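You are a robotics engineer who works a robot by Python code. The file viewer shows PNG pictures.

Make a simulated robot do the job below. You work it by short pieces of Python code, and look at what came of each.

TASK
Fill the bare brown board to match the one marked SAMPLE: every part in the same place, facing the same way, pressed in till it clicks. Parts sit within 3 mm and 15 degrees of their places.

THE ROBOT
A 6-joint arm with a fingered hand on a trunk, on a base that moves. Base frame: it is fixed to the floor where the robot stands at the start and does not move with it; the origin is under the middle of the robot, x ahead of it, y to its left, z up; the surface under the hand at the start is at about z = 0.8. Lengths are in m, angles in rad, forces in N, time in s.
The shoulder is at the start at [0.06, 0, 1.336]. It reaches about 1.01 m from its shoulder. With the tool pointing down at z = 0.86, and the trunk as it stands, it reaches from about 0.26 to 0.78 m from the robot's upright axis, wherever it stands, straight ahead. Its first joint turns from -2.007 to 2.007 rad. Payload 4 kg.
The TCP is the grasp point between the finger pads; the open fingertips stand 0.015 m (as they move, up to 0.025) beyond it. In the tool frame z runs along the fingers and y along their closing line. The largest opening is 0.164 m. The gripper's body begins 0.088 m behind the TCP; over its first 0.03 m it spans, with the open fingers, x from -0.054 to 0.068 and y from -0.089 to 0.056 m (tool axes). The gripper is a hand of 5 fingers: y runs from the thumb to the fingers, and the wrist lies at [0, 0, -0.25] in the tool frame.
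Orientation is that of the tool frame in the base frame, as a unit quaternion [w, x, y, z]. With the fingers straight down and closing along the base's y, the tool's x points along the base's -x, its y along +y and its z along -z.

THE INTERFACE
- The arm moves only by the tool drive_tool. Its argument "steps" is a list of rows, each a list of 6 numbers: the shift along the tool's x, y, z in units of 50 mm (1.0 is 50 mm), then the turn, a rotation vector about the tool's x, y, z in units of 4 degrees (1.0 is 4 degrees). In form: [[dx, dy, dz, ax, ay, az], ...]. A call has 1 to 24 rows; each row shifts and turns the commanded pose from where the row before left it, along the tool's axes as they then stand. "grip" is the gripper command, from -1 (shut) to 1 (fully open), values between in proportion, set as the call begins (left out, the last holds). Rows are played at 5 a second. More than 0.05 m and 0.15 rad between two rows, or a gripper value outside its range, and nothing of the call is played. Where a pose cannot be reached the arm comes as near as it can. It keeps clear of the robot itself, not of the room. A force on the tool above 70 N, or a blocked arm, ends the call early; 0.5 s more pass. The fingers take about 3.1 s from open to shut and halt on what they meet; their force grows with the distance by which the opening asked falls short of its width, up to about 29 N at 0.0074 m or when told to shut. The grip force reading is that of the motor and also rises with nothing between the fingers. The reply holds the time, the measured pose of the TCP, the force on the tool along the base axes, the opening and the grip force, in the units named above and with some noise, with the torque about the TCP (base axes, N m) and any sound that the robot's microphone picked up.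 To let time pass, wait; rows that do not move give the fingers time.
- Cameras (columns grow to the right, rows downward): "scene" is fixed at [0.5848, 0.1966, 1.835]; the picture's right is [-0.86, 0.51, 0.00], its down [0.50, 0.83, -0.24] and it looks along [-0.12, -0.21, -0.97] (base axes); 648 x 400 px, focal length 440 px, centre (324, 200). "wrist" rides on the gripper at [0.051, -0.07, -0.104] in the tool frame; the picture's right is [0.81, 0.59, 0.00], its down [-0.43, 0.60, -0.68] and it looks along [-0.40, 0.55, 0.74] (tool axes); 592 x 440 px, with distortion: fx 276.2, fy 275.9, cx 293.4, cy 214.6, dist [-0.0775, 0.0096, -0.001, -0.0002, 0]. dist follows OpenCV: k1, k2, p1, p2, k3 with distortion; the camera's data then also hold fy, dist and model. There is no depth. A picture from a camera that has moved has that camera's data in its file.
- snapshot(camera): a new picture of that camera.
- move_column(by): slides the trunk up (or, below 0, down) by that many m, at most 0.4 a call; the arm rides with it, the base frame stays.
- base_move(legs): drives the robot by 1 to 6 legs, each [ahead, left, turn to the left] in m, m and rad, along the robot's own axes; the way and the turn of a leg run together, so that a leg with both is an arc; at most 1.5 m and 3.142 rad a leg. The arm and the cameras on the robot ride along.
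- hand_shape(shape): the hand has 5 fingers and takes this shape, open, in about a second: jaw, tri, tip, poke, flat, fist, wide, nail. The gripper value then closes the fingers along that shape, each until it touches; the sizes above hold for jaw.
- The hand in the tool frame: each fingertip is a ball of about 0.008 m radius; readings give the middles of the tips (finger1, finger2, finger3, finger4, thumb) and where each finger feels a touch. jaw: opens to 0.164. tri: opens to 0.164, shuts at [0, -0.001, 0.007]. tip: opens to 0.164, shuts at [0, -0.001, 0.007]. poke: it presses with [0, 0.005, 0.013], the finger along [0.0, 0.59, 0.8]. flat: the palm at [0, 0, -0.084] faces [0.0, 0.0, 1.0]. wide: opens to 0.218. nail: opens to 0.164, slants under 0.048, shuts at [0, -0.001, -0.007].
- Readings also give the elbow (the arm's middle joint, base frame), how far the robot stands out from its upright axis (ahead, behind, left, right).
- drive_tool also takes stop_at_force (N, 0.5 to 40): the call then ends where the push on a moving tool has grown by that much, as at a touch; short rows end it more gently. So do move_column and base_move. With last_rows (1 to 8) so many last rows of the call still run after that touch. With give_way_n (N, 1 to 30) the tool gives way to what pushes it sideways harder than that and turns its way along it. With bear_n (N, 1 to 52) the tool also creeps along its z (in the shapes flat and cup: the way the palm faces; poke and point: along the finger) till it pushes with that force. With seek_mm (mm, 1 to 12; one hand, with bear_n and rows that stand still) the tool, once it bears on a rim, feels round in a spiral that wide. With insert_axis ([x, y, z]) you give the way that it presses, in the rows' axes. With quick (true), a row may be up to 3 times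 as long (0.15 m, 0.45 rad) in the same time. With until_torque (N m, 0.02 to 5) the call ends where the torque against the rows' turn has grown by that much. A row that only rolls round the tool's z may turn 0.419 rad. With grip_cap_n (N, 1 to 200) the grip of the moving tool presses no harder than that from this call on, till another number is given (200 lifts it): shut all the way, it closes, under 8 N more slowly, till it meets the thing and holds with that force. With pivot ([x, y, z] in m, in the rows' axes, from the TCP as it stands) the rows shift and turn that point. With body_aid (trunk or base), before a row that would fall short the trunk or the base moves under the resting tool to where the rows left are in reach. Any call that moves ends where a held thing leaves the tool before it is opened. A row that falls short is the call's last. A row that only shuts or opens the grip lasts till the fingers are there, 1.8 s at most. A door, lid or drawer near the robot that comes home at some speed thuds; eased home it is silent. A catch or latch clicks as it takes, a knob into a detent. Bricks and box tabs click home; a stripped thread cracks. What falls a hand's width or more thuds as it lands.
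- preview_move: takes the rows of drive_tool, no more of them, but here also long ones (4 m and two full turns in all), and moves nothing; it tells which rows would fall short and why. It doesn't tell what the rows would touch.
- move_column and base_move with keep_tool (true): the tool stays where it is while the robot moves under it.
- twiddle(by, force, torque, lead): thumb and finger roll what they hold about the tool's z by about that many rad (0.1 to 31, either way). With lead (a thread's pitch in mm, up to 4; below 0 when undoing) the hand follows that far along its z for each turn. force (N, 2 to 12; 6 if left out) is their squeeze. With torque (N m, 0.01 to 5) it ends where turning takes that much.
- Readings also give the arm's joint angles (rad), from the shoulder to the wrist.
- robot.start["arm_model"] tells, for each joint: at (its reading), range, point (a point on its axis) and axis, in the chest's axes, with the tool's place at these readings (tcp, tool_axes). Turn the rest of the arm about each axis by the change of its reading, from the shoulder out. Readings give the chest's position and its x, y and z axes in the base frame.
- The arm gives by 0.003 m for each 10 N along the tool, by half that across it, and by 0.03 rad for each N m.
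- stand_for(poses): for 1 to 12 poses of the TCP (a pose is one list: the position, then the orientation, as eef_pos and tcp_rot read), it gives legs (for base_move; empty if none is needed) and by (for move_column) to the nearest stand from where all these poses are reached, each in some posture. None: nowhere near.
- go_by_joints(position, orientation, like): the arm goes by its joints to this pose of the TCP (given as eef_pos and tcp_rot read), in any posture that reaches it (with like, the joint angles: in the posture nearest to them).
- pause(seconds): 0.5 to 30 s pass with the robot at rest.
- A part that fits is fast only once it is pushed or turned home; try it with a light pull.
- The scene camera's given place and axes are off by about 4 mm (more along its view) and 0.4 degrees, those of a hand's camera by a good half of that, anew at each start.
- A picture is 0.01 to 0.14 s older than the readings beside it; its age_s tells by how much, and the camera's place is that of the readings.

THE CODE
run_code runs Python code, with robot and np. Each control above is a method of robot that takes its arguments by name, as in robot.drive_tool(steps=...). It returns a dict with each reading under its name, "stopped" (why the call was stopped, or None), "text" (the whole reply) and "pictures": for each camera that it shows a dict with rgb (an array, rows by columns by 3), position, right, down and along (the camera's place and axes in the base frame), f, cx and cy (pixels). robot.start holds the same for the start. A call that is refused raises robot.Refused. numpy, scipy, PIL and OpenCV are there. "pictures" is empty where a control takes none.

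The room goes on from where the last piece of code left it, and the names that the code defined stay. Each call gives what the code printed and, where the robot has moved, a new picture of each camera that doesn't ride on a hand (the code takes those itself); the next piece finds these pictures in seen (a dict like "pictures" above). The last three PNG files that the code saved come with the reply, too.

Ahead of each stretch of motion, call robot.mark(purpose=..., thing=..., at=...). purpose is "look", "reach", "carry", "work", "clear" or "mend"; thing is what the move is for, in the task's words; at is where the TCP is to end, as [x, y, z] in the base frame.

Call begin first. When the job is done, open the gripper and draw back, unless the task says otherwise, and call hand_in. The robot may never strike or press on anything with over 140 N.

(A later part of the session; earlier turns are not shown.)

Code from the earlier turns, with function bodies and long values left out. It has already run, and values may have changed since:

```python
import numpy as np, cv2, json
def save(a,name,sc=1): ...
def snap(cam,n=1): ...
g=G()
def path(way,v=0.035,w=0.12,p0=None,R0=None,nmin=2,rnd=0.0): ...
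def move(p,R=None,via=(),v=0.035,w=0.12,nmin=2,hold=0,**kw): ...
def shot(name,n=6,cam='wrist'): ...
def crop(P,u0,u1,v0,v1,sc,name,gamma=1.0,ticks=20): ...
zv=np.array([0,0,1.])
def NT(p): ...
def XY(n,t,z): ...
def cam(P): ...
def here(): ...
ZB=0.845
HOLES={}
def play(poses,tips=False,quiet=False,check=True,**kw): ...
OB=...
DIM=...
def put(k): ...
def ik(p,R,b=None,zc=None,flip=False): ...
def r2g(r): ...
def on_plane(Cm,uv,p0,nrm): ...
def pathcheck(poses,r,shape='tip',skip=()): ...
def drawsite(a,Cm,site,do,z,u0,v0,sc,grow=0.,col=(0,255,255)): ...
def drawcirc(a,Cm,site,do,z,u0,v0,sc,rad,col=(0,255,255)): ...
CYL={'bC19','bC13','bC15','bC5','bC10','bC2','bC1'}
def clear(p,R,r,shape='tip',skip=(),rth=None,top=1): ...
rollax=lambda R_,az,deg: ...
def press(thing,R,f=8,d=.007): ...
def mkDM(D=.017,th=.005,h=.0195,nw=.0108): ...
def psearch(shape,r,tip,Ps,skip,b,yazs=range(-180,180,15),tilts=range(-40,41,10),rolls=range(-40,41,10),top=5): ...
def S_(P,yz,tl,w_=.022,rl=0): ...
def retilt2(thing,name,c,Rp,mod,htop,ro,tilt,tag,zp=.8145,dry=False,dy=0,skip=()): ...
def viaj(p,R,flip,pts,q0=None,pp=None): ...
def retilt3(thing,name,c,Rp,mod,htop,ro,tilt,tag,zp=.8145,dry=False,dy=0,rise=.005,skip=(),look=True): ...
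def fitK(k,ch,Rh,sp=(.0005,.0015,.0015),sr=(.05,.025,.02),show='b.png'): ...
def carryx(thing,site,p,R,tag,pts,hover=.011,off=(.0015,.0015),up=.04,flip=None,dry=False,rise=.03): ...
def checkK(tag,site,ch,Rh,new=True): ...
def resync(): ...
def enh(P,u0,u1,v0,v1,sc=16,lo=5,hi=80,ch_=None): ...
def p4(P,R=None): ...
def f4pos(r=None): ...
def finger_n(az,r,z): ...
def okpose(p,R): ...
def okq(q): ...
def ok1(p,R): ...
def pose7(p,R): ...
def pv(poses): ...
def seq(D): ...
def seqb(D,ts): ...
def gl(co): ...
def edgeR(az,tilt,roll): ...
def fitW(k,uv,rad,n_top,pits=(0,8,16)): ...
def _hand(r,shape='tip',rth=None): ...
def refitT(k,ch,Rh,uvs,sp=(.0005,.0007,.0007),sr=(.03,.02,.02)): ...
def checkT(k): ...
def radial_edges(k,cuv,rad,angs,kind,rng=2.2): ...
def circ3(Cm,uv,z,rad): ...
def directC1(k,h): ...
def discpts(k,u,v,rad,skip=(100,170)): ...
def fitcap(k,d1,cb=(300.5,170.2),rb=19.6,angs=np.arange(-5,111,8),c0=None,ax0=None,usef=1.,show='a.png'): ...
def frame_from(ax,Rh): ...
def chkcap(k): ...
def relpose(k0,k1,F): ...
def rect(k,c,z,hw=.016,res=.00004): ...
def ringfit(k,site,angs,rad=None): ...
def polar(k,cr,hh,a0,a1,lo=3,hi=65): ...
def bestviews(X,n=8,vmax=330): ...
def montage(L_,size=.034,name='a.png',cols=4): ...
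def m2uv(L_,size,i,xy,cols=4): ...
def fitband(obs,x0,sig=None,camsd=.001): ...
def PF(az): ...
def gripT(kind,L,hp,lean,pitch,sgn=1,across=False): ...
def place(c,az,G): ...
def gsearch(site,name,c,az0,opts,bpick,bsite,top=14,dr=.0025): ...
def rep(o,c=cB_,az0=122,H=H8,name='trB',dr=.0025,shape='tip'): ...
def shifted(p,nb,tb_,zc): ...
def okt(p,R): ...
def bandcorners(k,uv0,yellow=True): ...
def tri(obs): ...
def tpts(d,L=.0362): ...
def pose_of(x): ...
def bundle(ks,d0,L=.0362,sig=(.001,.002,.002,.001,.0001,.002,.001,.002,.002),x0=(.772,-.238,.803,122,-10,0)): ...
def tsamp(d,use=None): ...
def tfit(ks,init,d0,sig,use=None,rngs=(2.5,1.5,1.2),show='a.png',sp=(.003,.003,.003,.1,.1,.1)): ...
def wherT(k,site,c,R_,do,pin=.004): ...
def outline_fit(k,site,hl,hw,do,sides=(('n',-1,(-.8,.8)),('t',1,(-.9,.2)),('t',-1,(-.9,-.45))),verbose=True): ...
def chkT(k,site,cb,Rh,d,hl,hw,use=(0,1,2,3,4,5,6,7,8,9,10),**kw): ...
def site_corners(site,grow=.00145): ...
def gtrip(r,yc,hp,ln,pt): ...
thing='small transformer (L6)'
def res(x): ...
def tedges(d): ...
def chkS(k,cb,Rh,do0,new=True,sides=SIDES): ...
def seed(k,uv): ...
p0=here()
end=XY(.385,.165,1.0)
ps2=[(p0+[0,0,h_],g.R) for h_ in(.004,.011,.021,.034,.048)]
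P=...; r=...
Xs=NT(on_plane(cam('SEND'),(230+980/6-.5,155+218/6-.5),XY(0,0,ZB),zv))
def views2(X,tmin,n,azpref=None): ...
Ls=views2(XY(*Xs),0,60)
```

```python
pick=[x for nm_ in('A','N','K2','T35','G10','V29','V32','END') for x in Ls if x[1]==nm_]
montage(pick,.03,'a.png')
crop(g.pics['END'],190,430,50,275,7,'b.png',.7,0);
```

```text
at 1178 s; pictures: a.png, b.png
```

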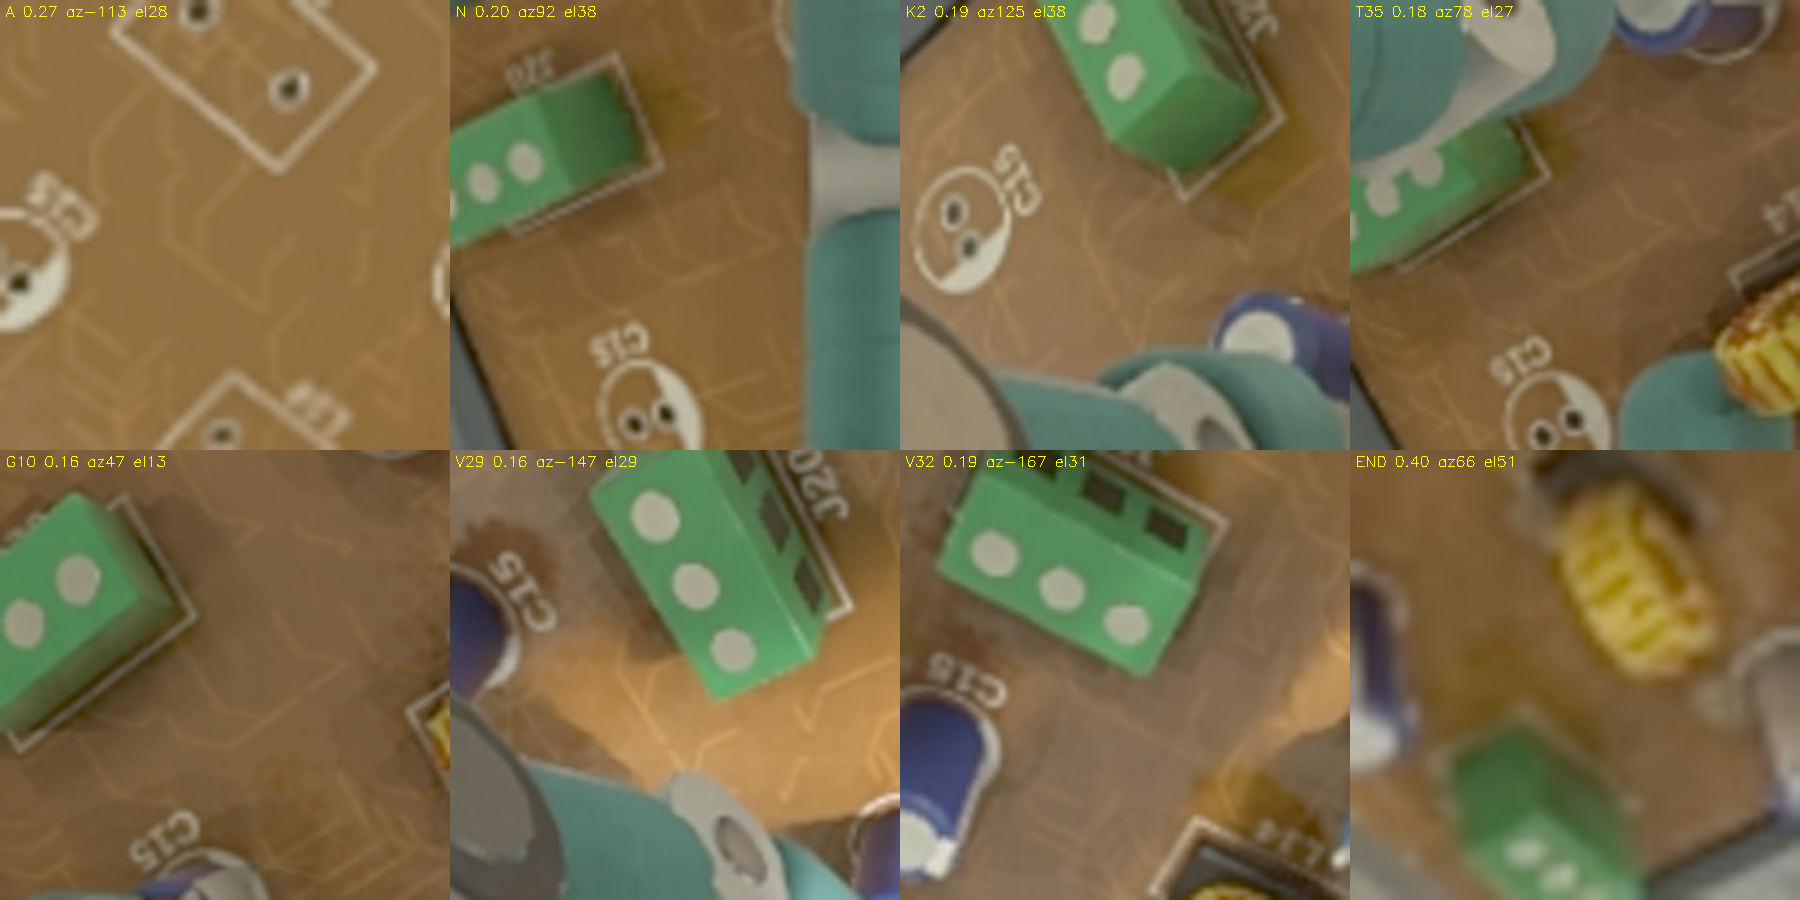

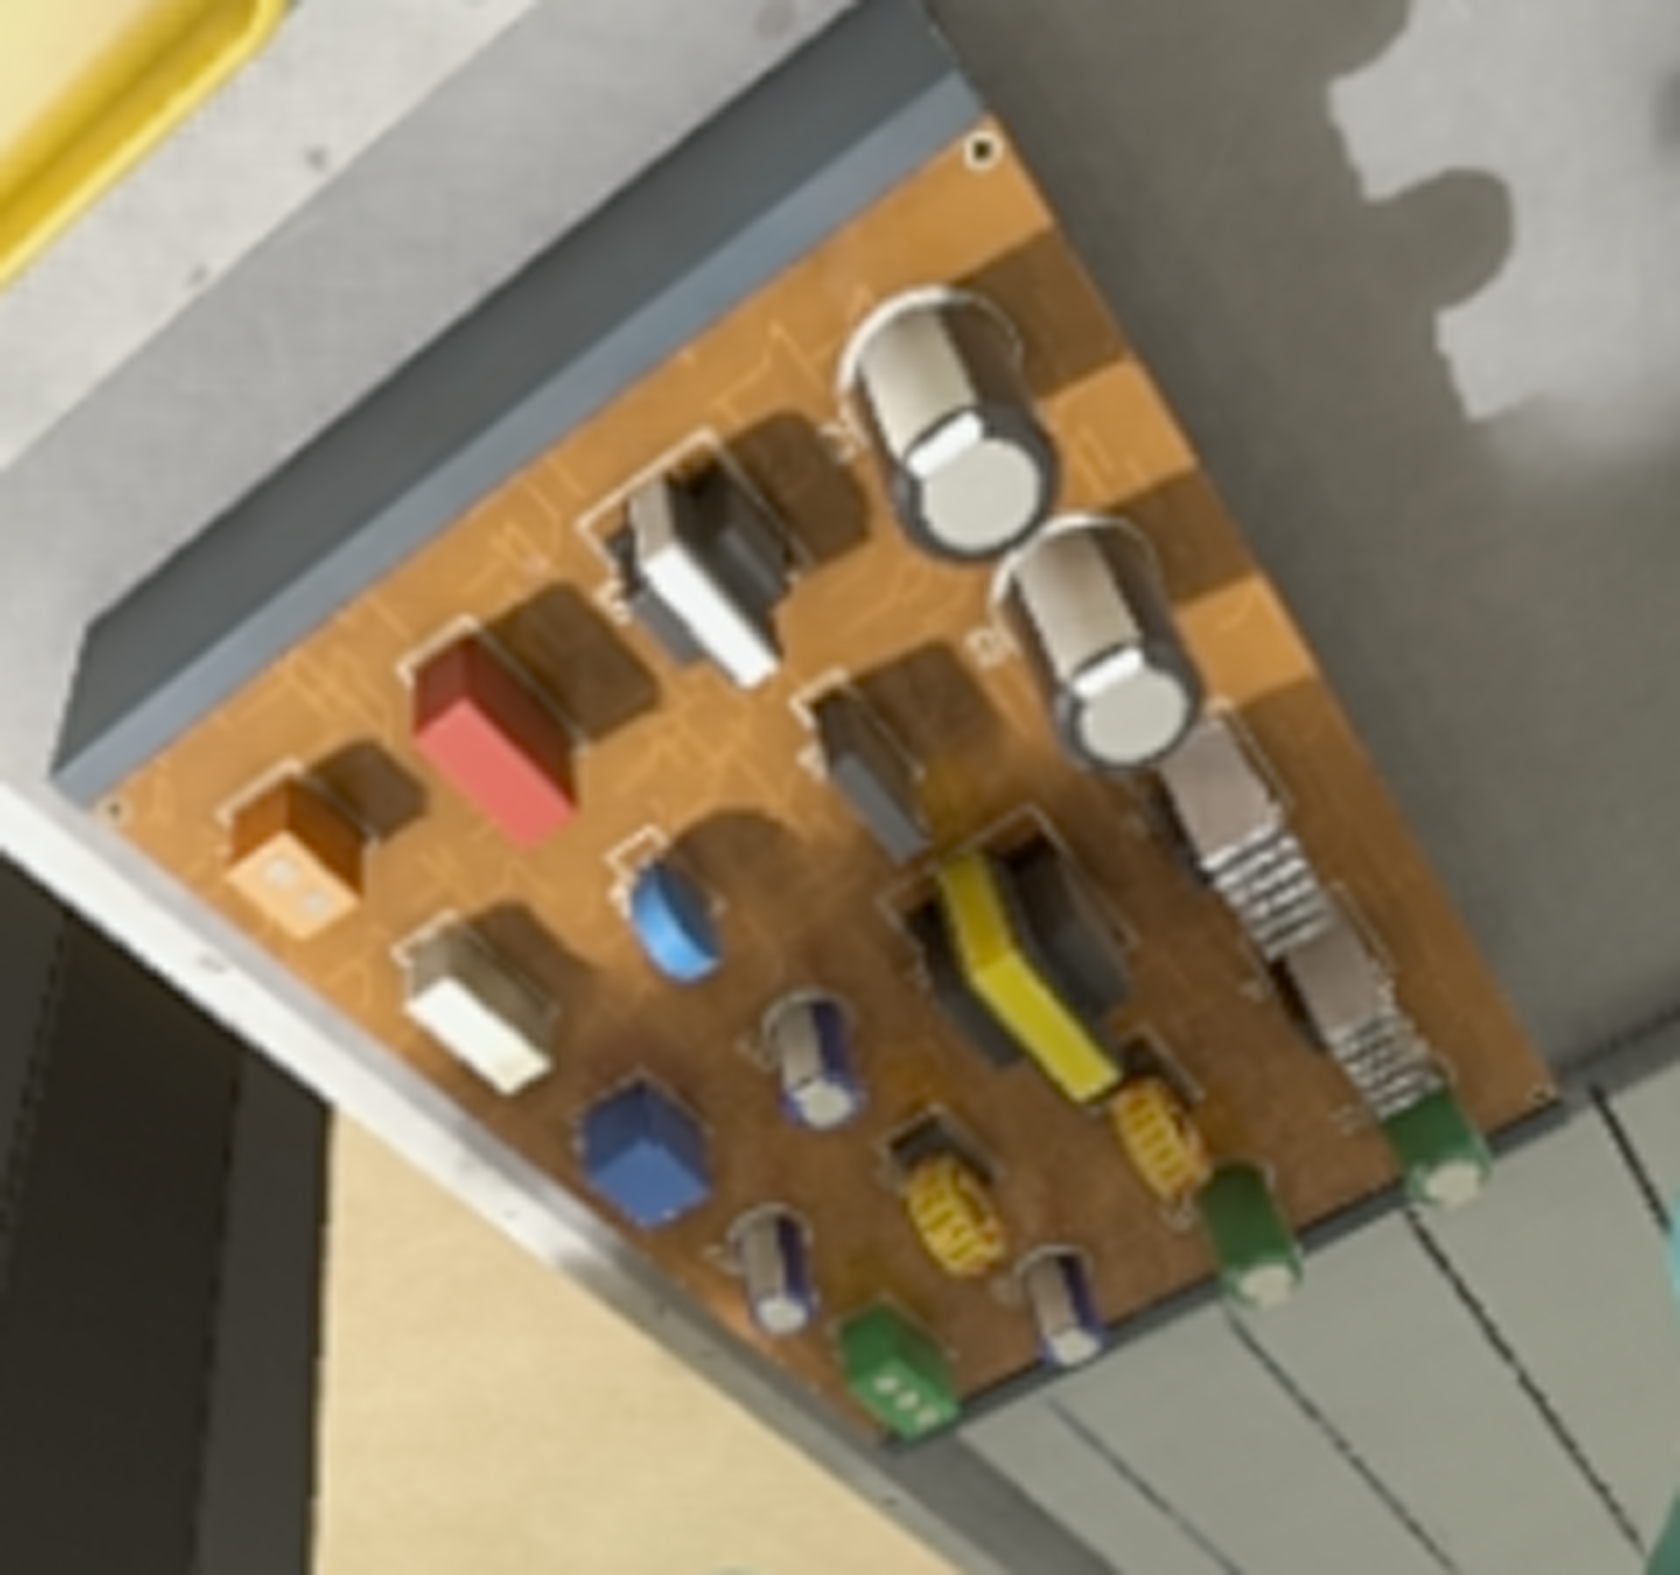

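```python
cnt={}
for k_ in HOLES:
    if 's'+k_ in OB:
        for x in bestviews(OB['s'+k_][0],6,vmax=340): cnt.setdefault(x[1],[]).append((k_,x[0]))
print(sorted([(len(v),k_,round(np.mean([d for _,d in v]),2)) for k_,v in cnt.items()],reverse=True)[:12])
best=[k_ for _,k_ in sorted([(len(v),k_) for k_,v in cnt.items()],reverse=True)[:4]]
ims=[crop(g.pics[k_],100,500,0,340,2,None,.75,0) for k_ in best]
for a,k_ in zip(ims,best): cv2.putText(a,k_,(5,20),0,.7,(255,0,0),2)
save(np.vstack([np.hstack(ims[:2]),np.hstack(ims[2:])]),'a.png')
```

```text
[(14, 'B', np.float64(0.21)), (7, 'B11b', np.float64(0.25)), (6, 'P6', np.float64(0.33)), (5, 'B11a', np.float64(0.19)), (5, 'B1', np.float64(0.18)), (4, 'B10', np.float64(0.27)), (3, 'V37', np.float64(0.48)), (3, 'V36', np.float64(0.48)), (3, 'P4', np.float64(0.21)), (3, 'B2', np.float64(0.15)), (3, 'B19', np.float64(0.49)), (3, 'A', np.float64(0.47))]
at 1178 s; pictures: a.png
```

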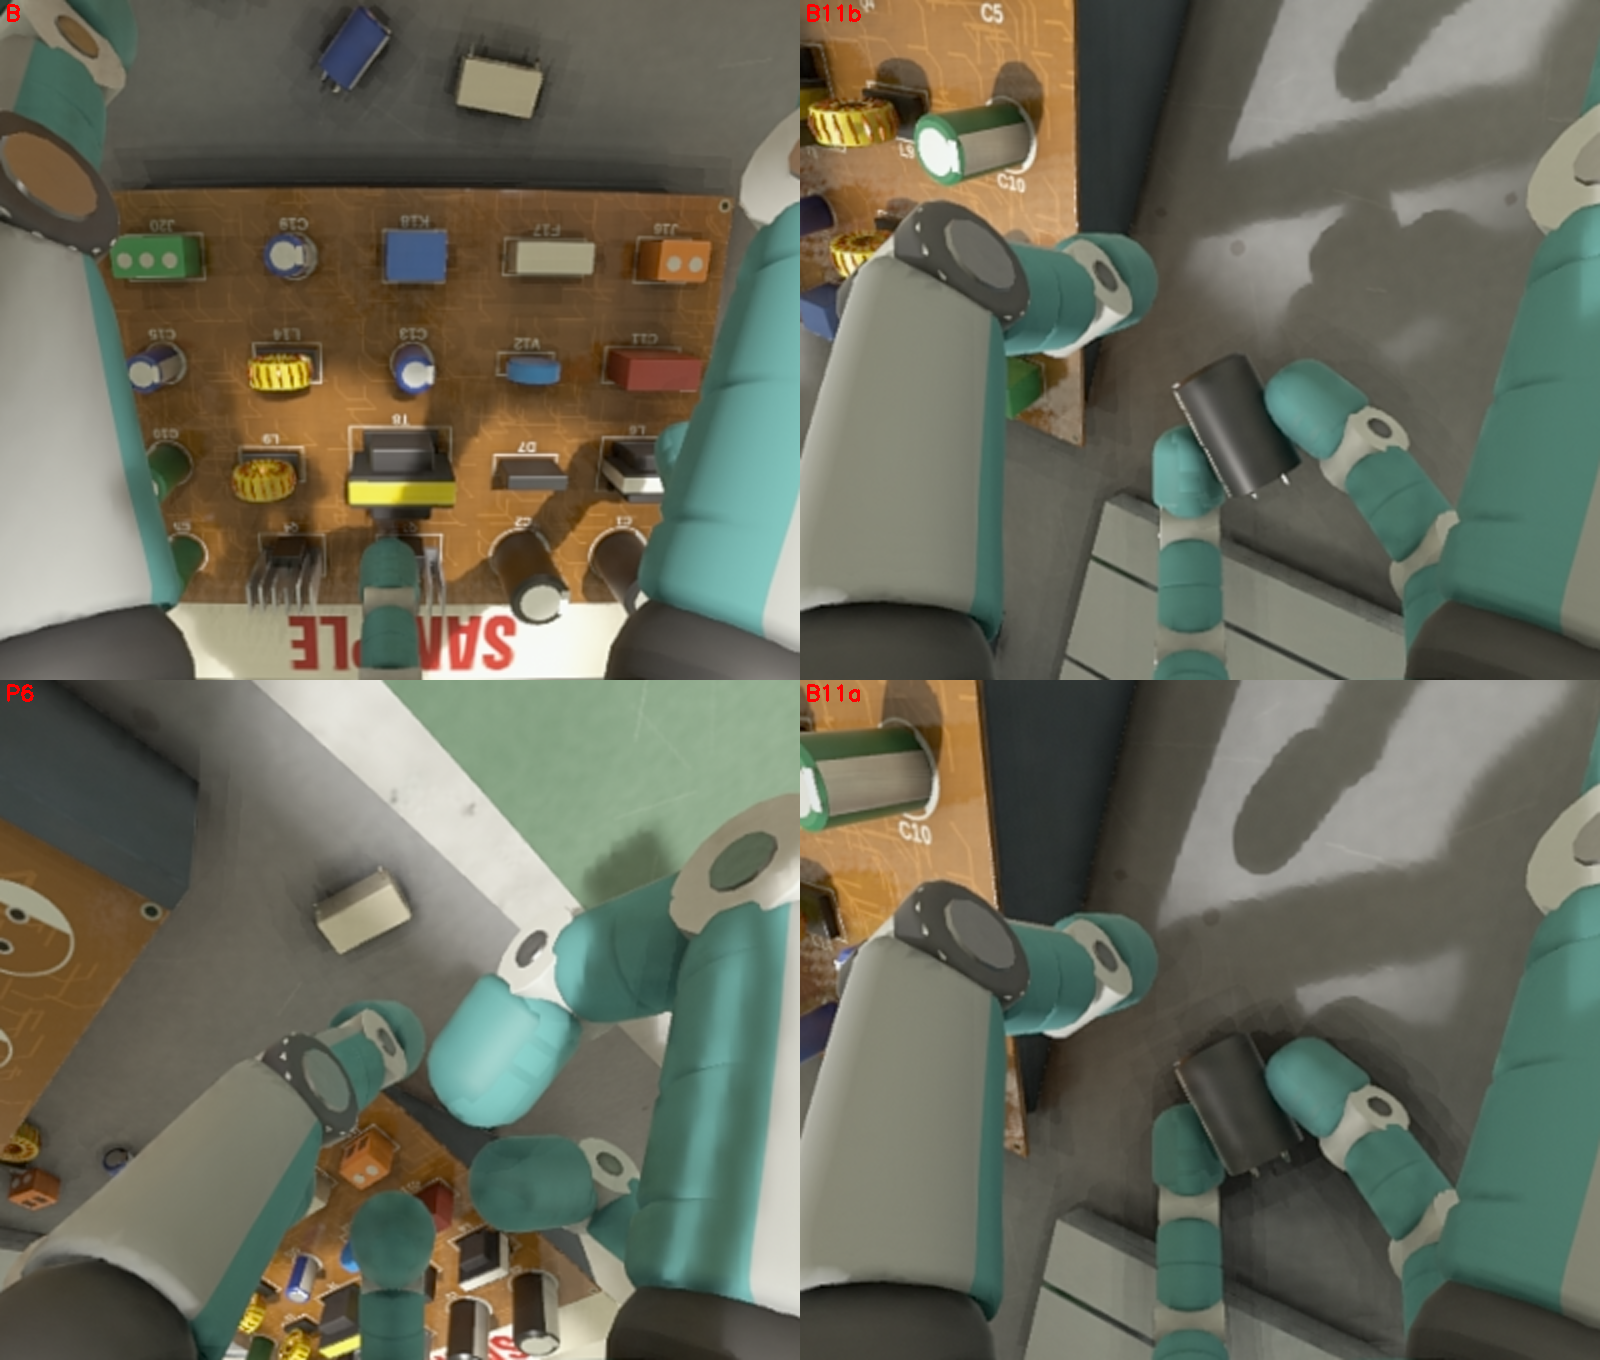

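```python
P=g.pics['END']; C_=cam('END'); d=on_plane(C_,(190+708/7-.5,50+432/7-.5),XY(0,0,ZB),zv)-XY(HOLES['L6'][0]+.0111,HOLES['L6'][1]+.0131,ZB); print(NT(d)*1e3)
a=crop(P,190,430,50,275,7,None,.7,0)
for k_ in HOLES:
    w_,th,h=np.array(DIM[k_])/1e3; n,t,_=HOLES[k_]
    if 'b'+k_ in CYL and k_[0]=='C': drawcirc(a,C_,k_,d,h,190,50,7,w_/2*.68)
    else: drawsite(a,C_,k_,d,h,190,50,7)
save(a,'a.png')
s0=robot.start['pictures']['scene']['rgb']; save(cv2.resize(np.vstack([s0,g.pics['SEND']['avg'].astype(np.uint8)]),None,fx=2,fy=2,interpolation=cv2.INTER_CUBIC),'b.png'); print(len([k_ for k_ in HOLES if 'b'+k_ in OB]))
```

```text
[2.0943 1.809  0.    ]
20
at 1178 s; pictures: a.png, b.png
```

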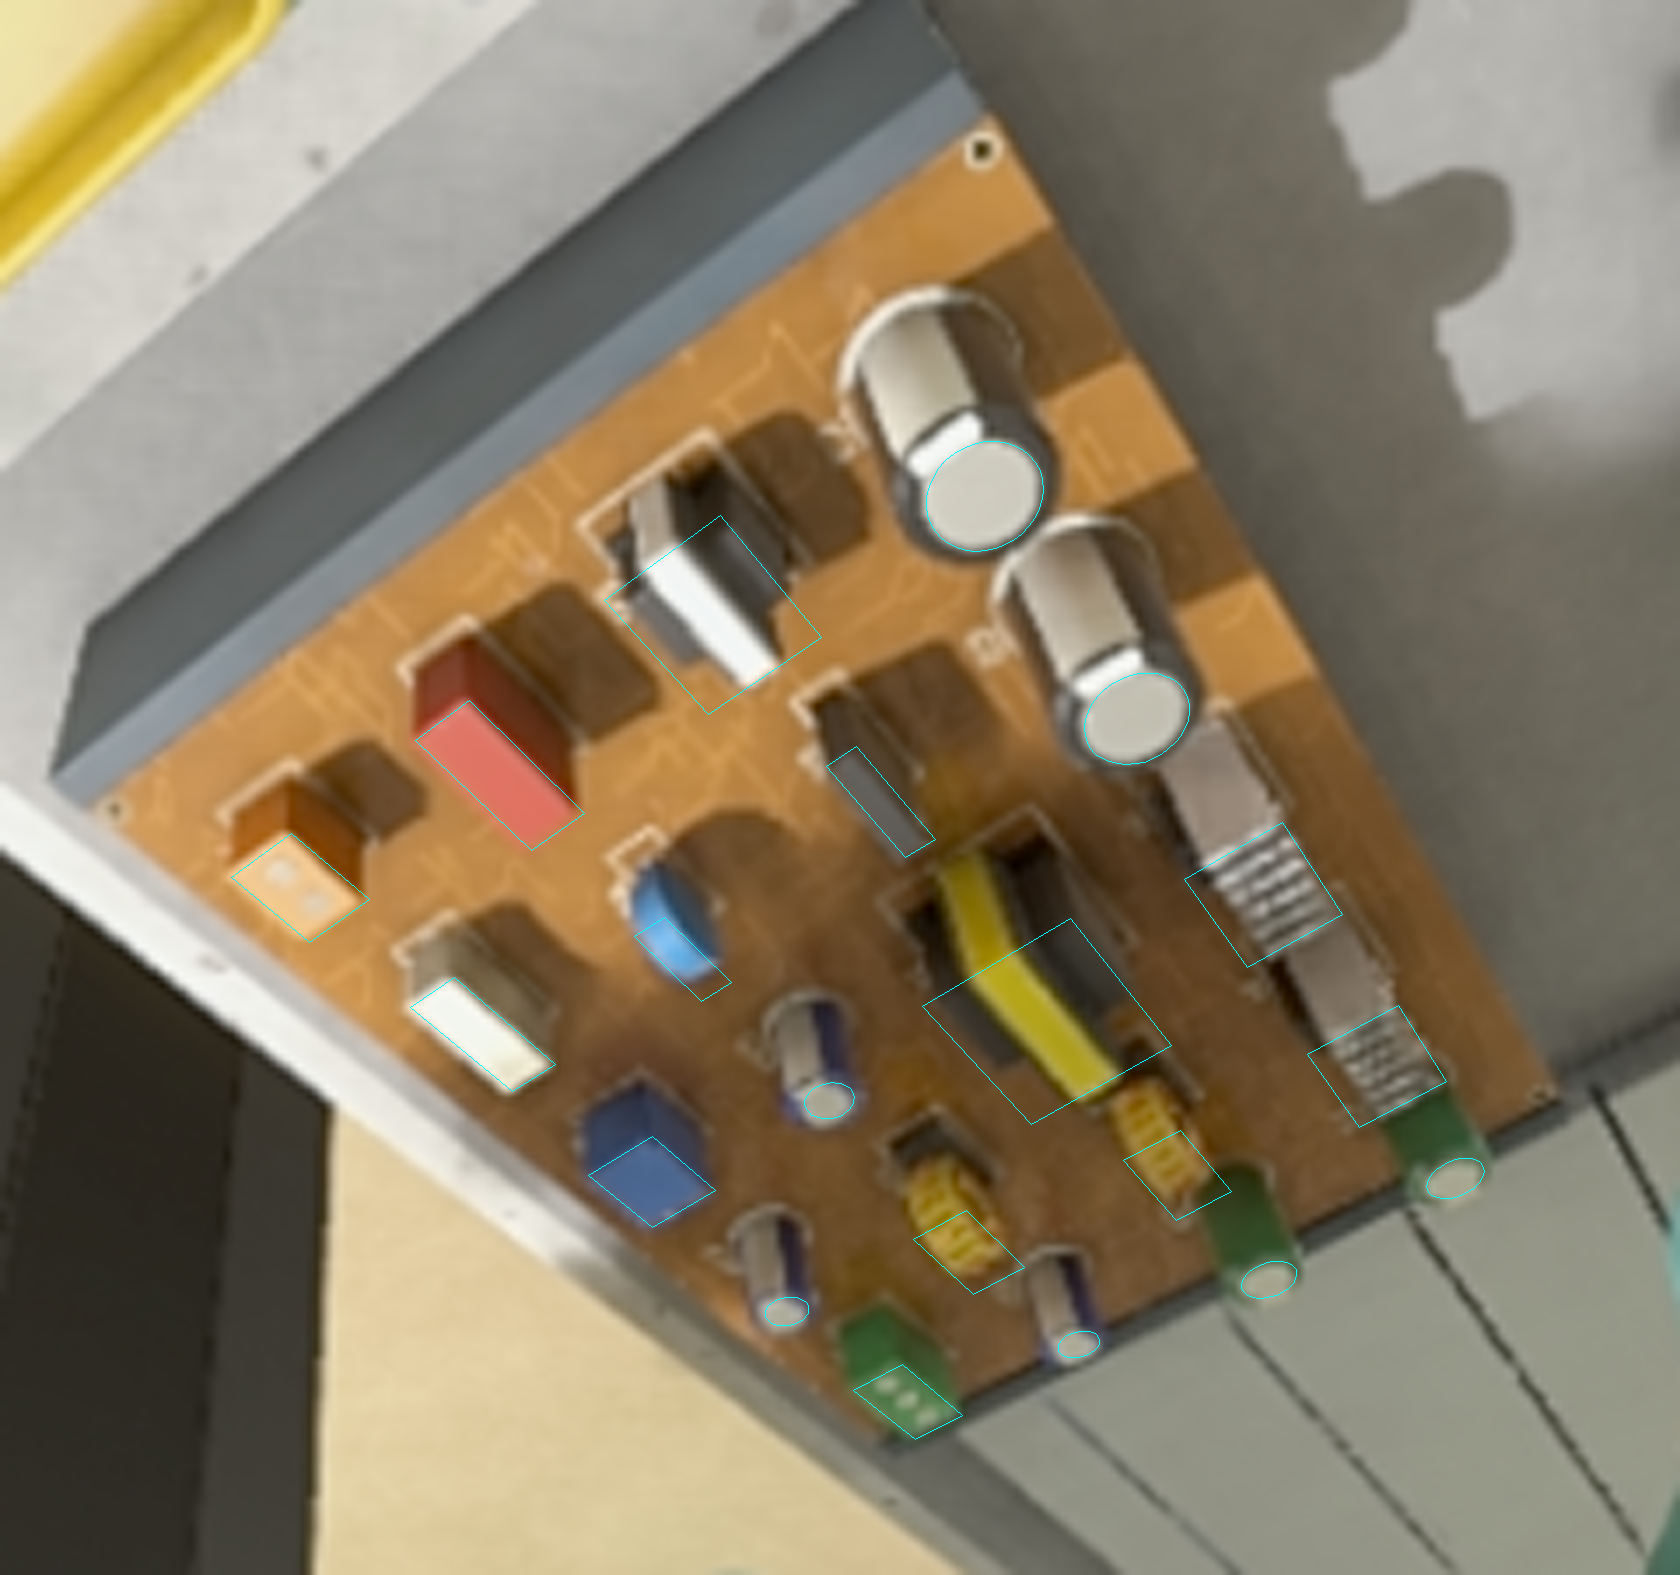

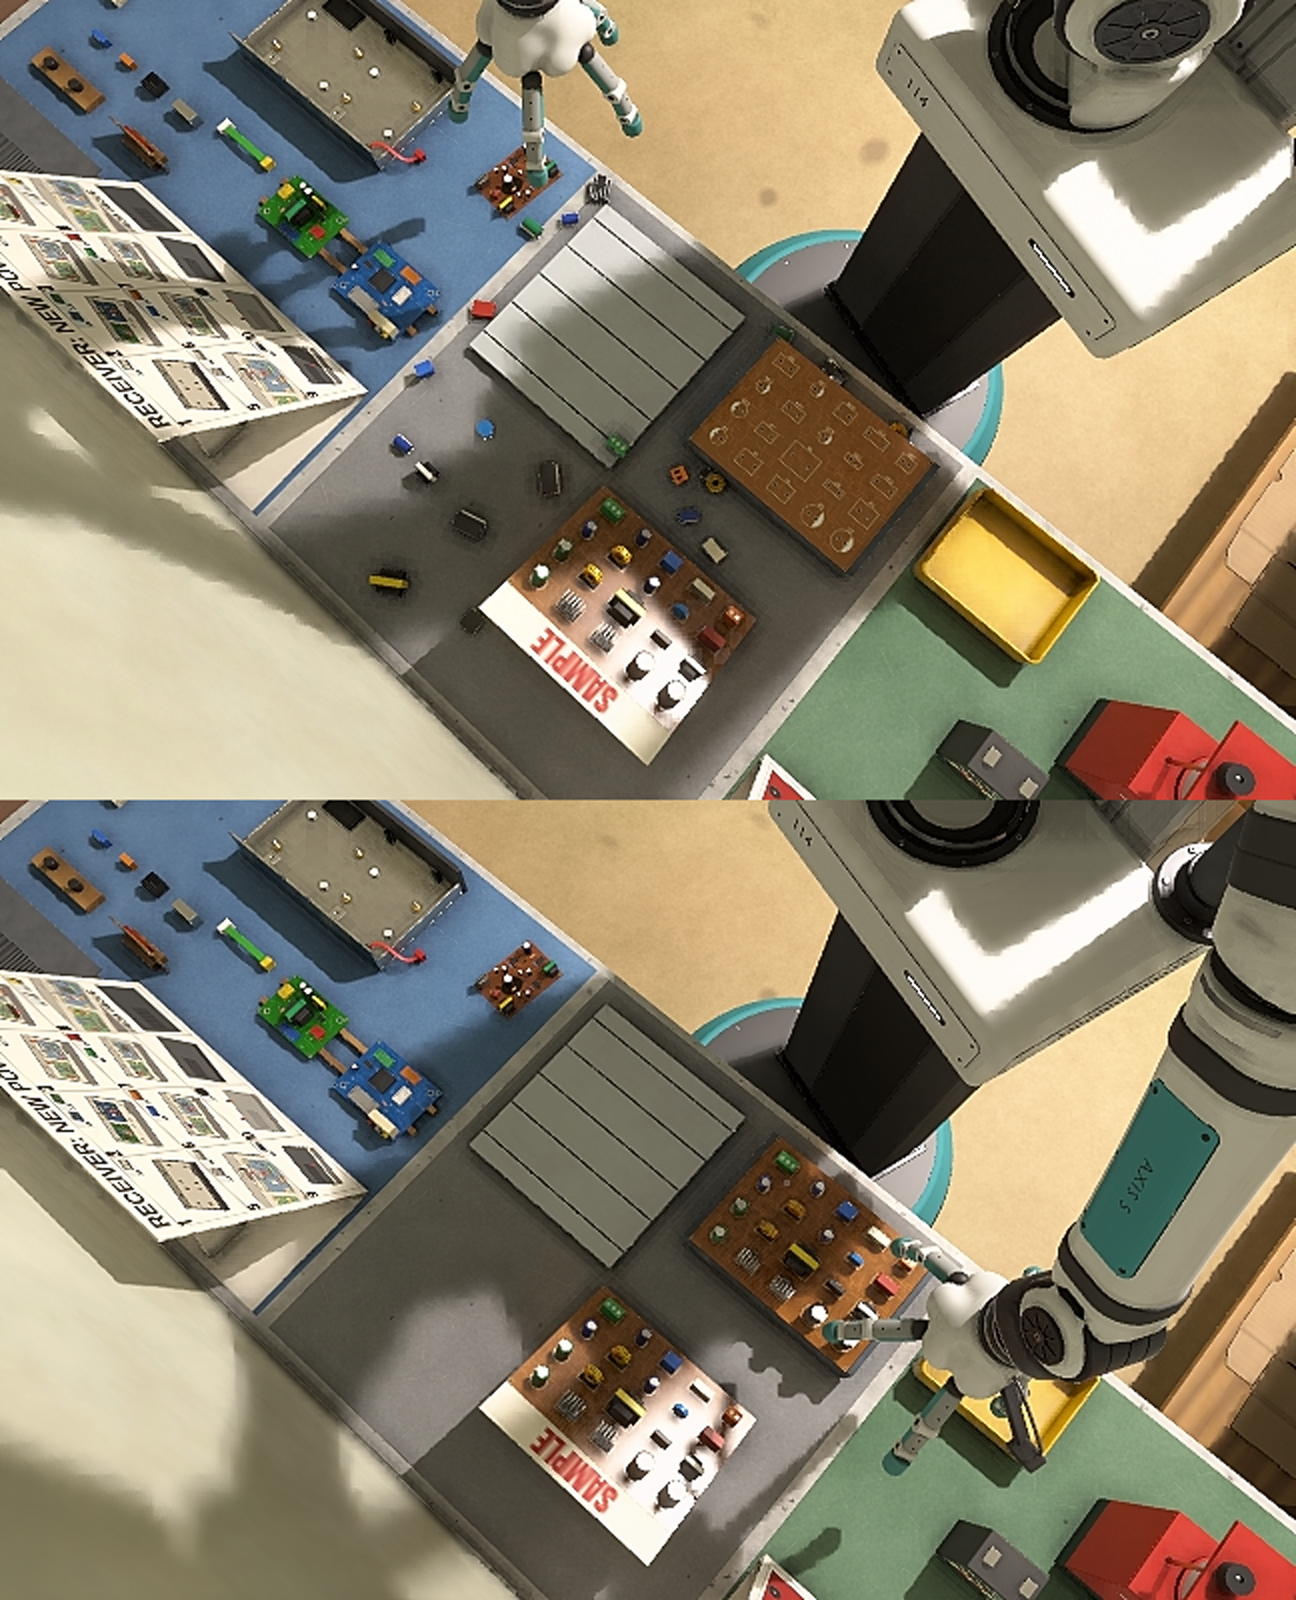

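Request:
hand_in()

```text
Handed in.
```

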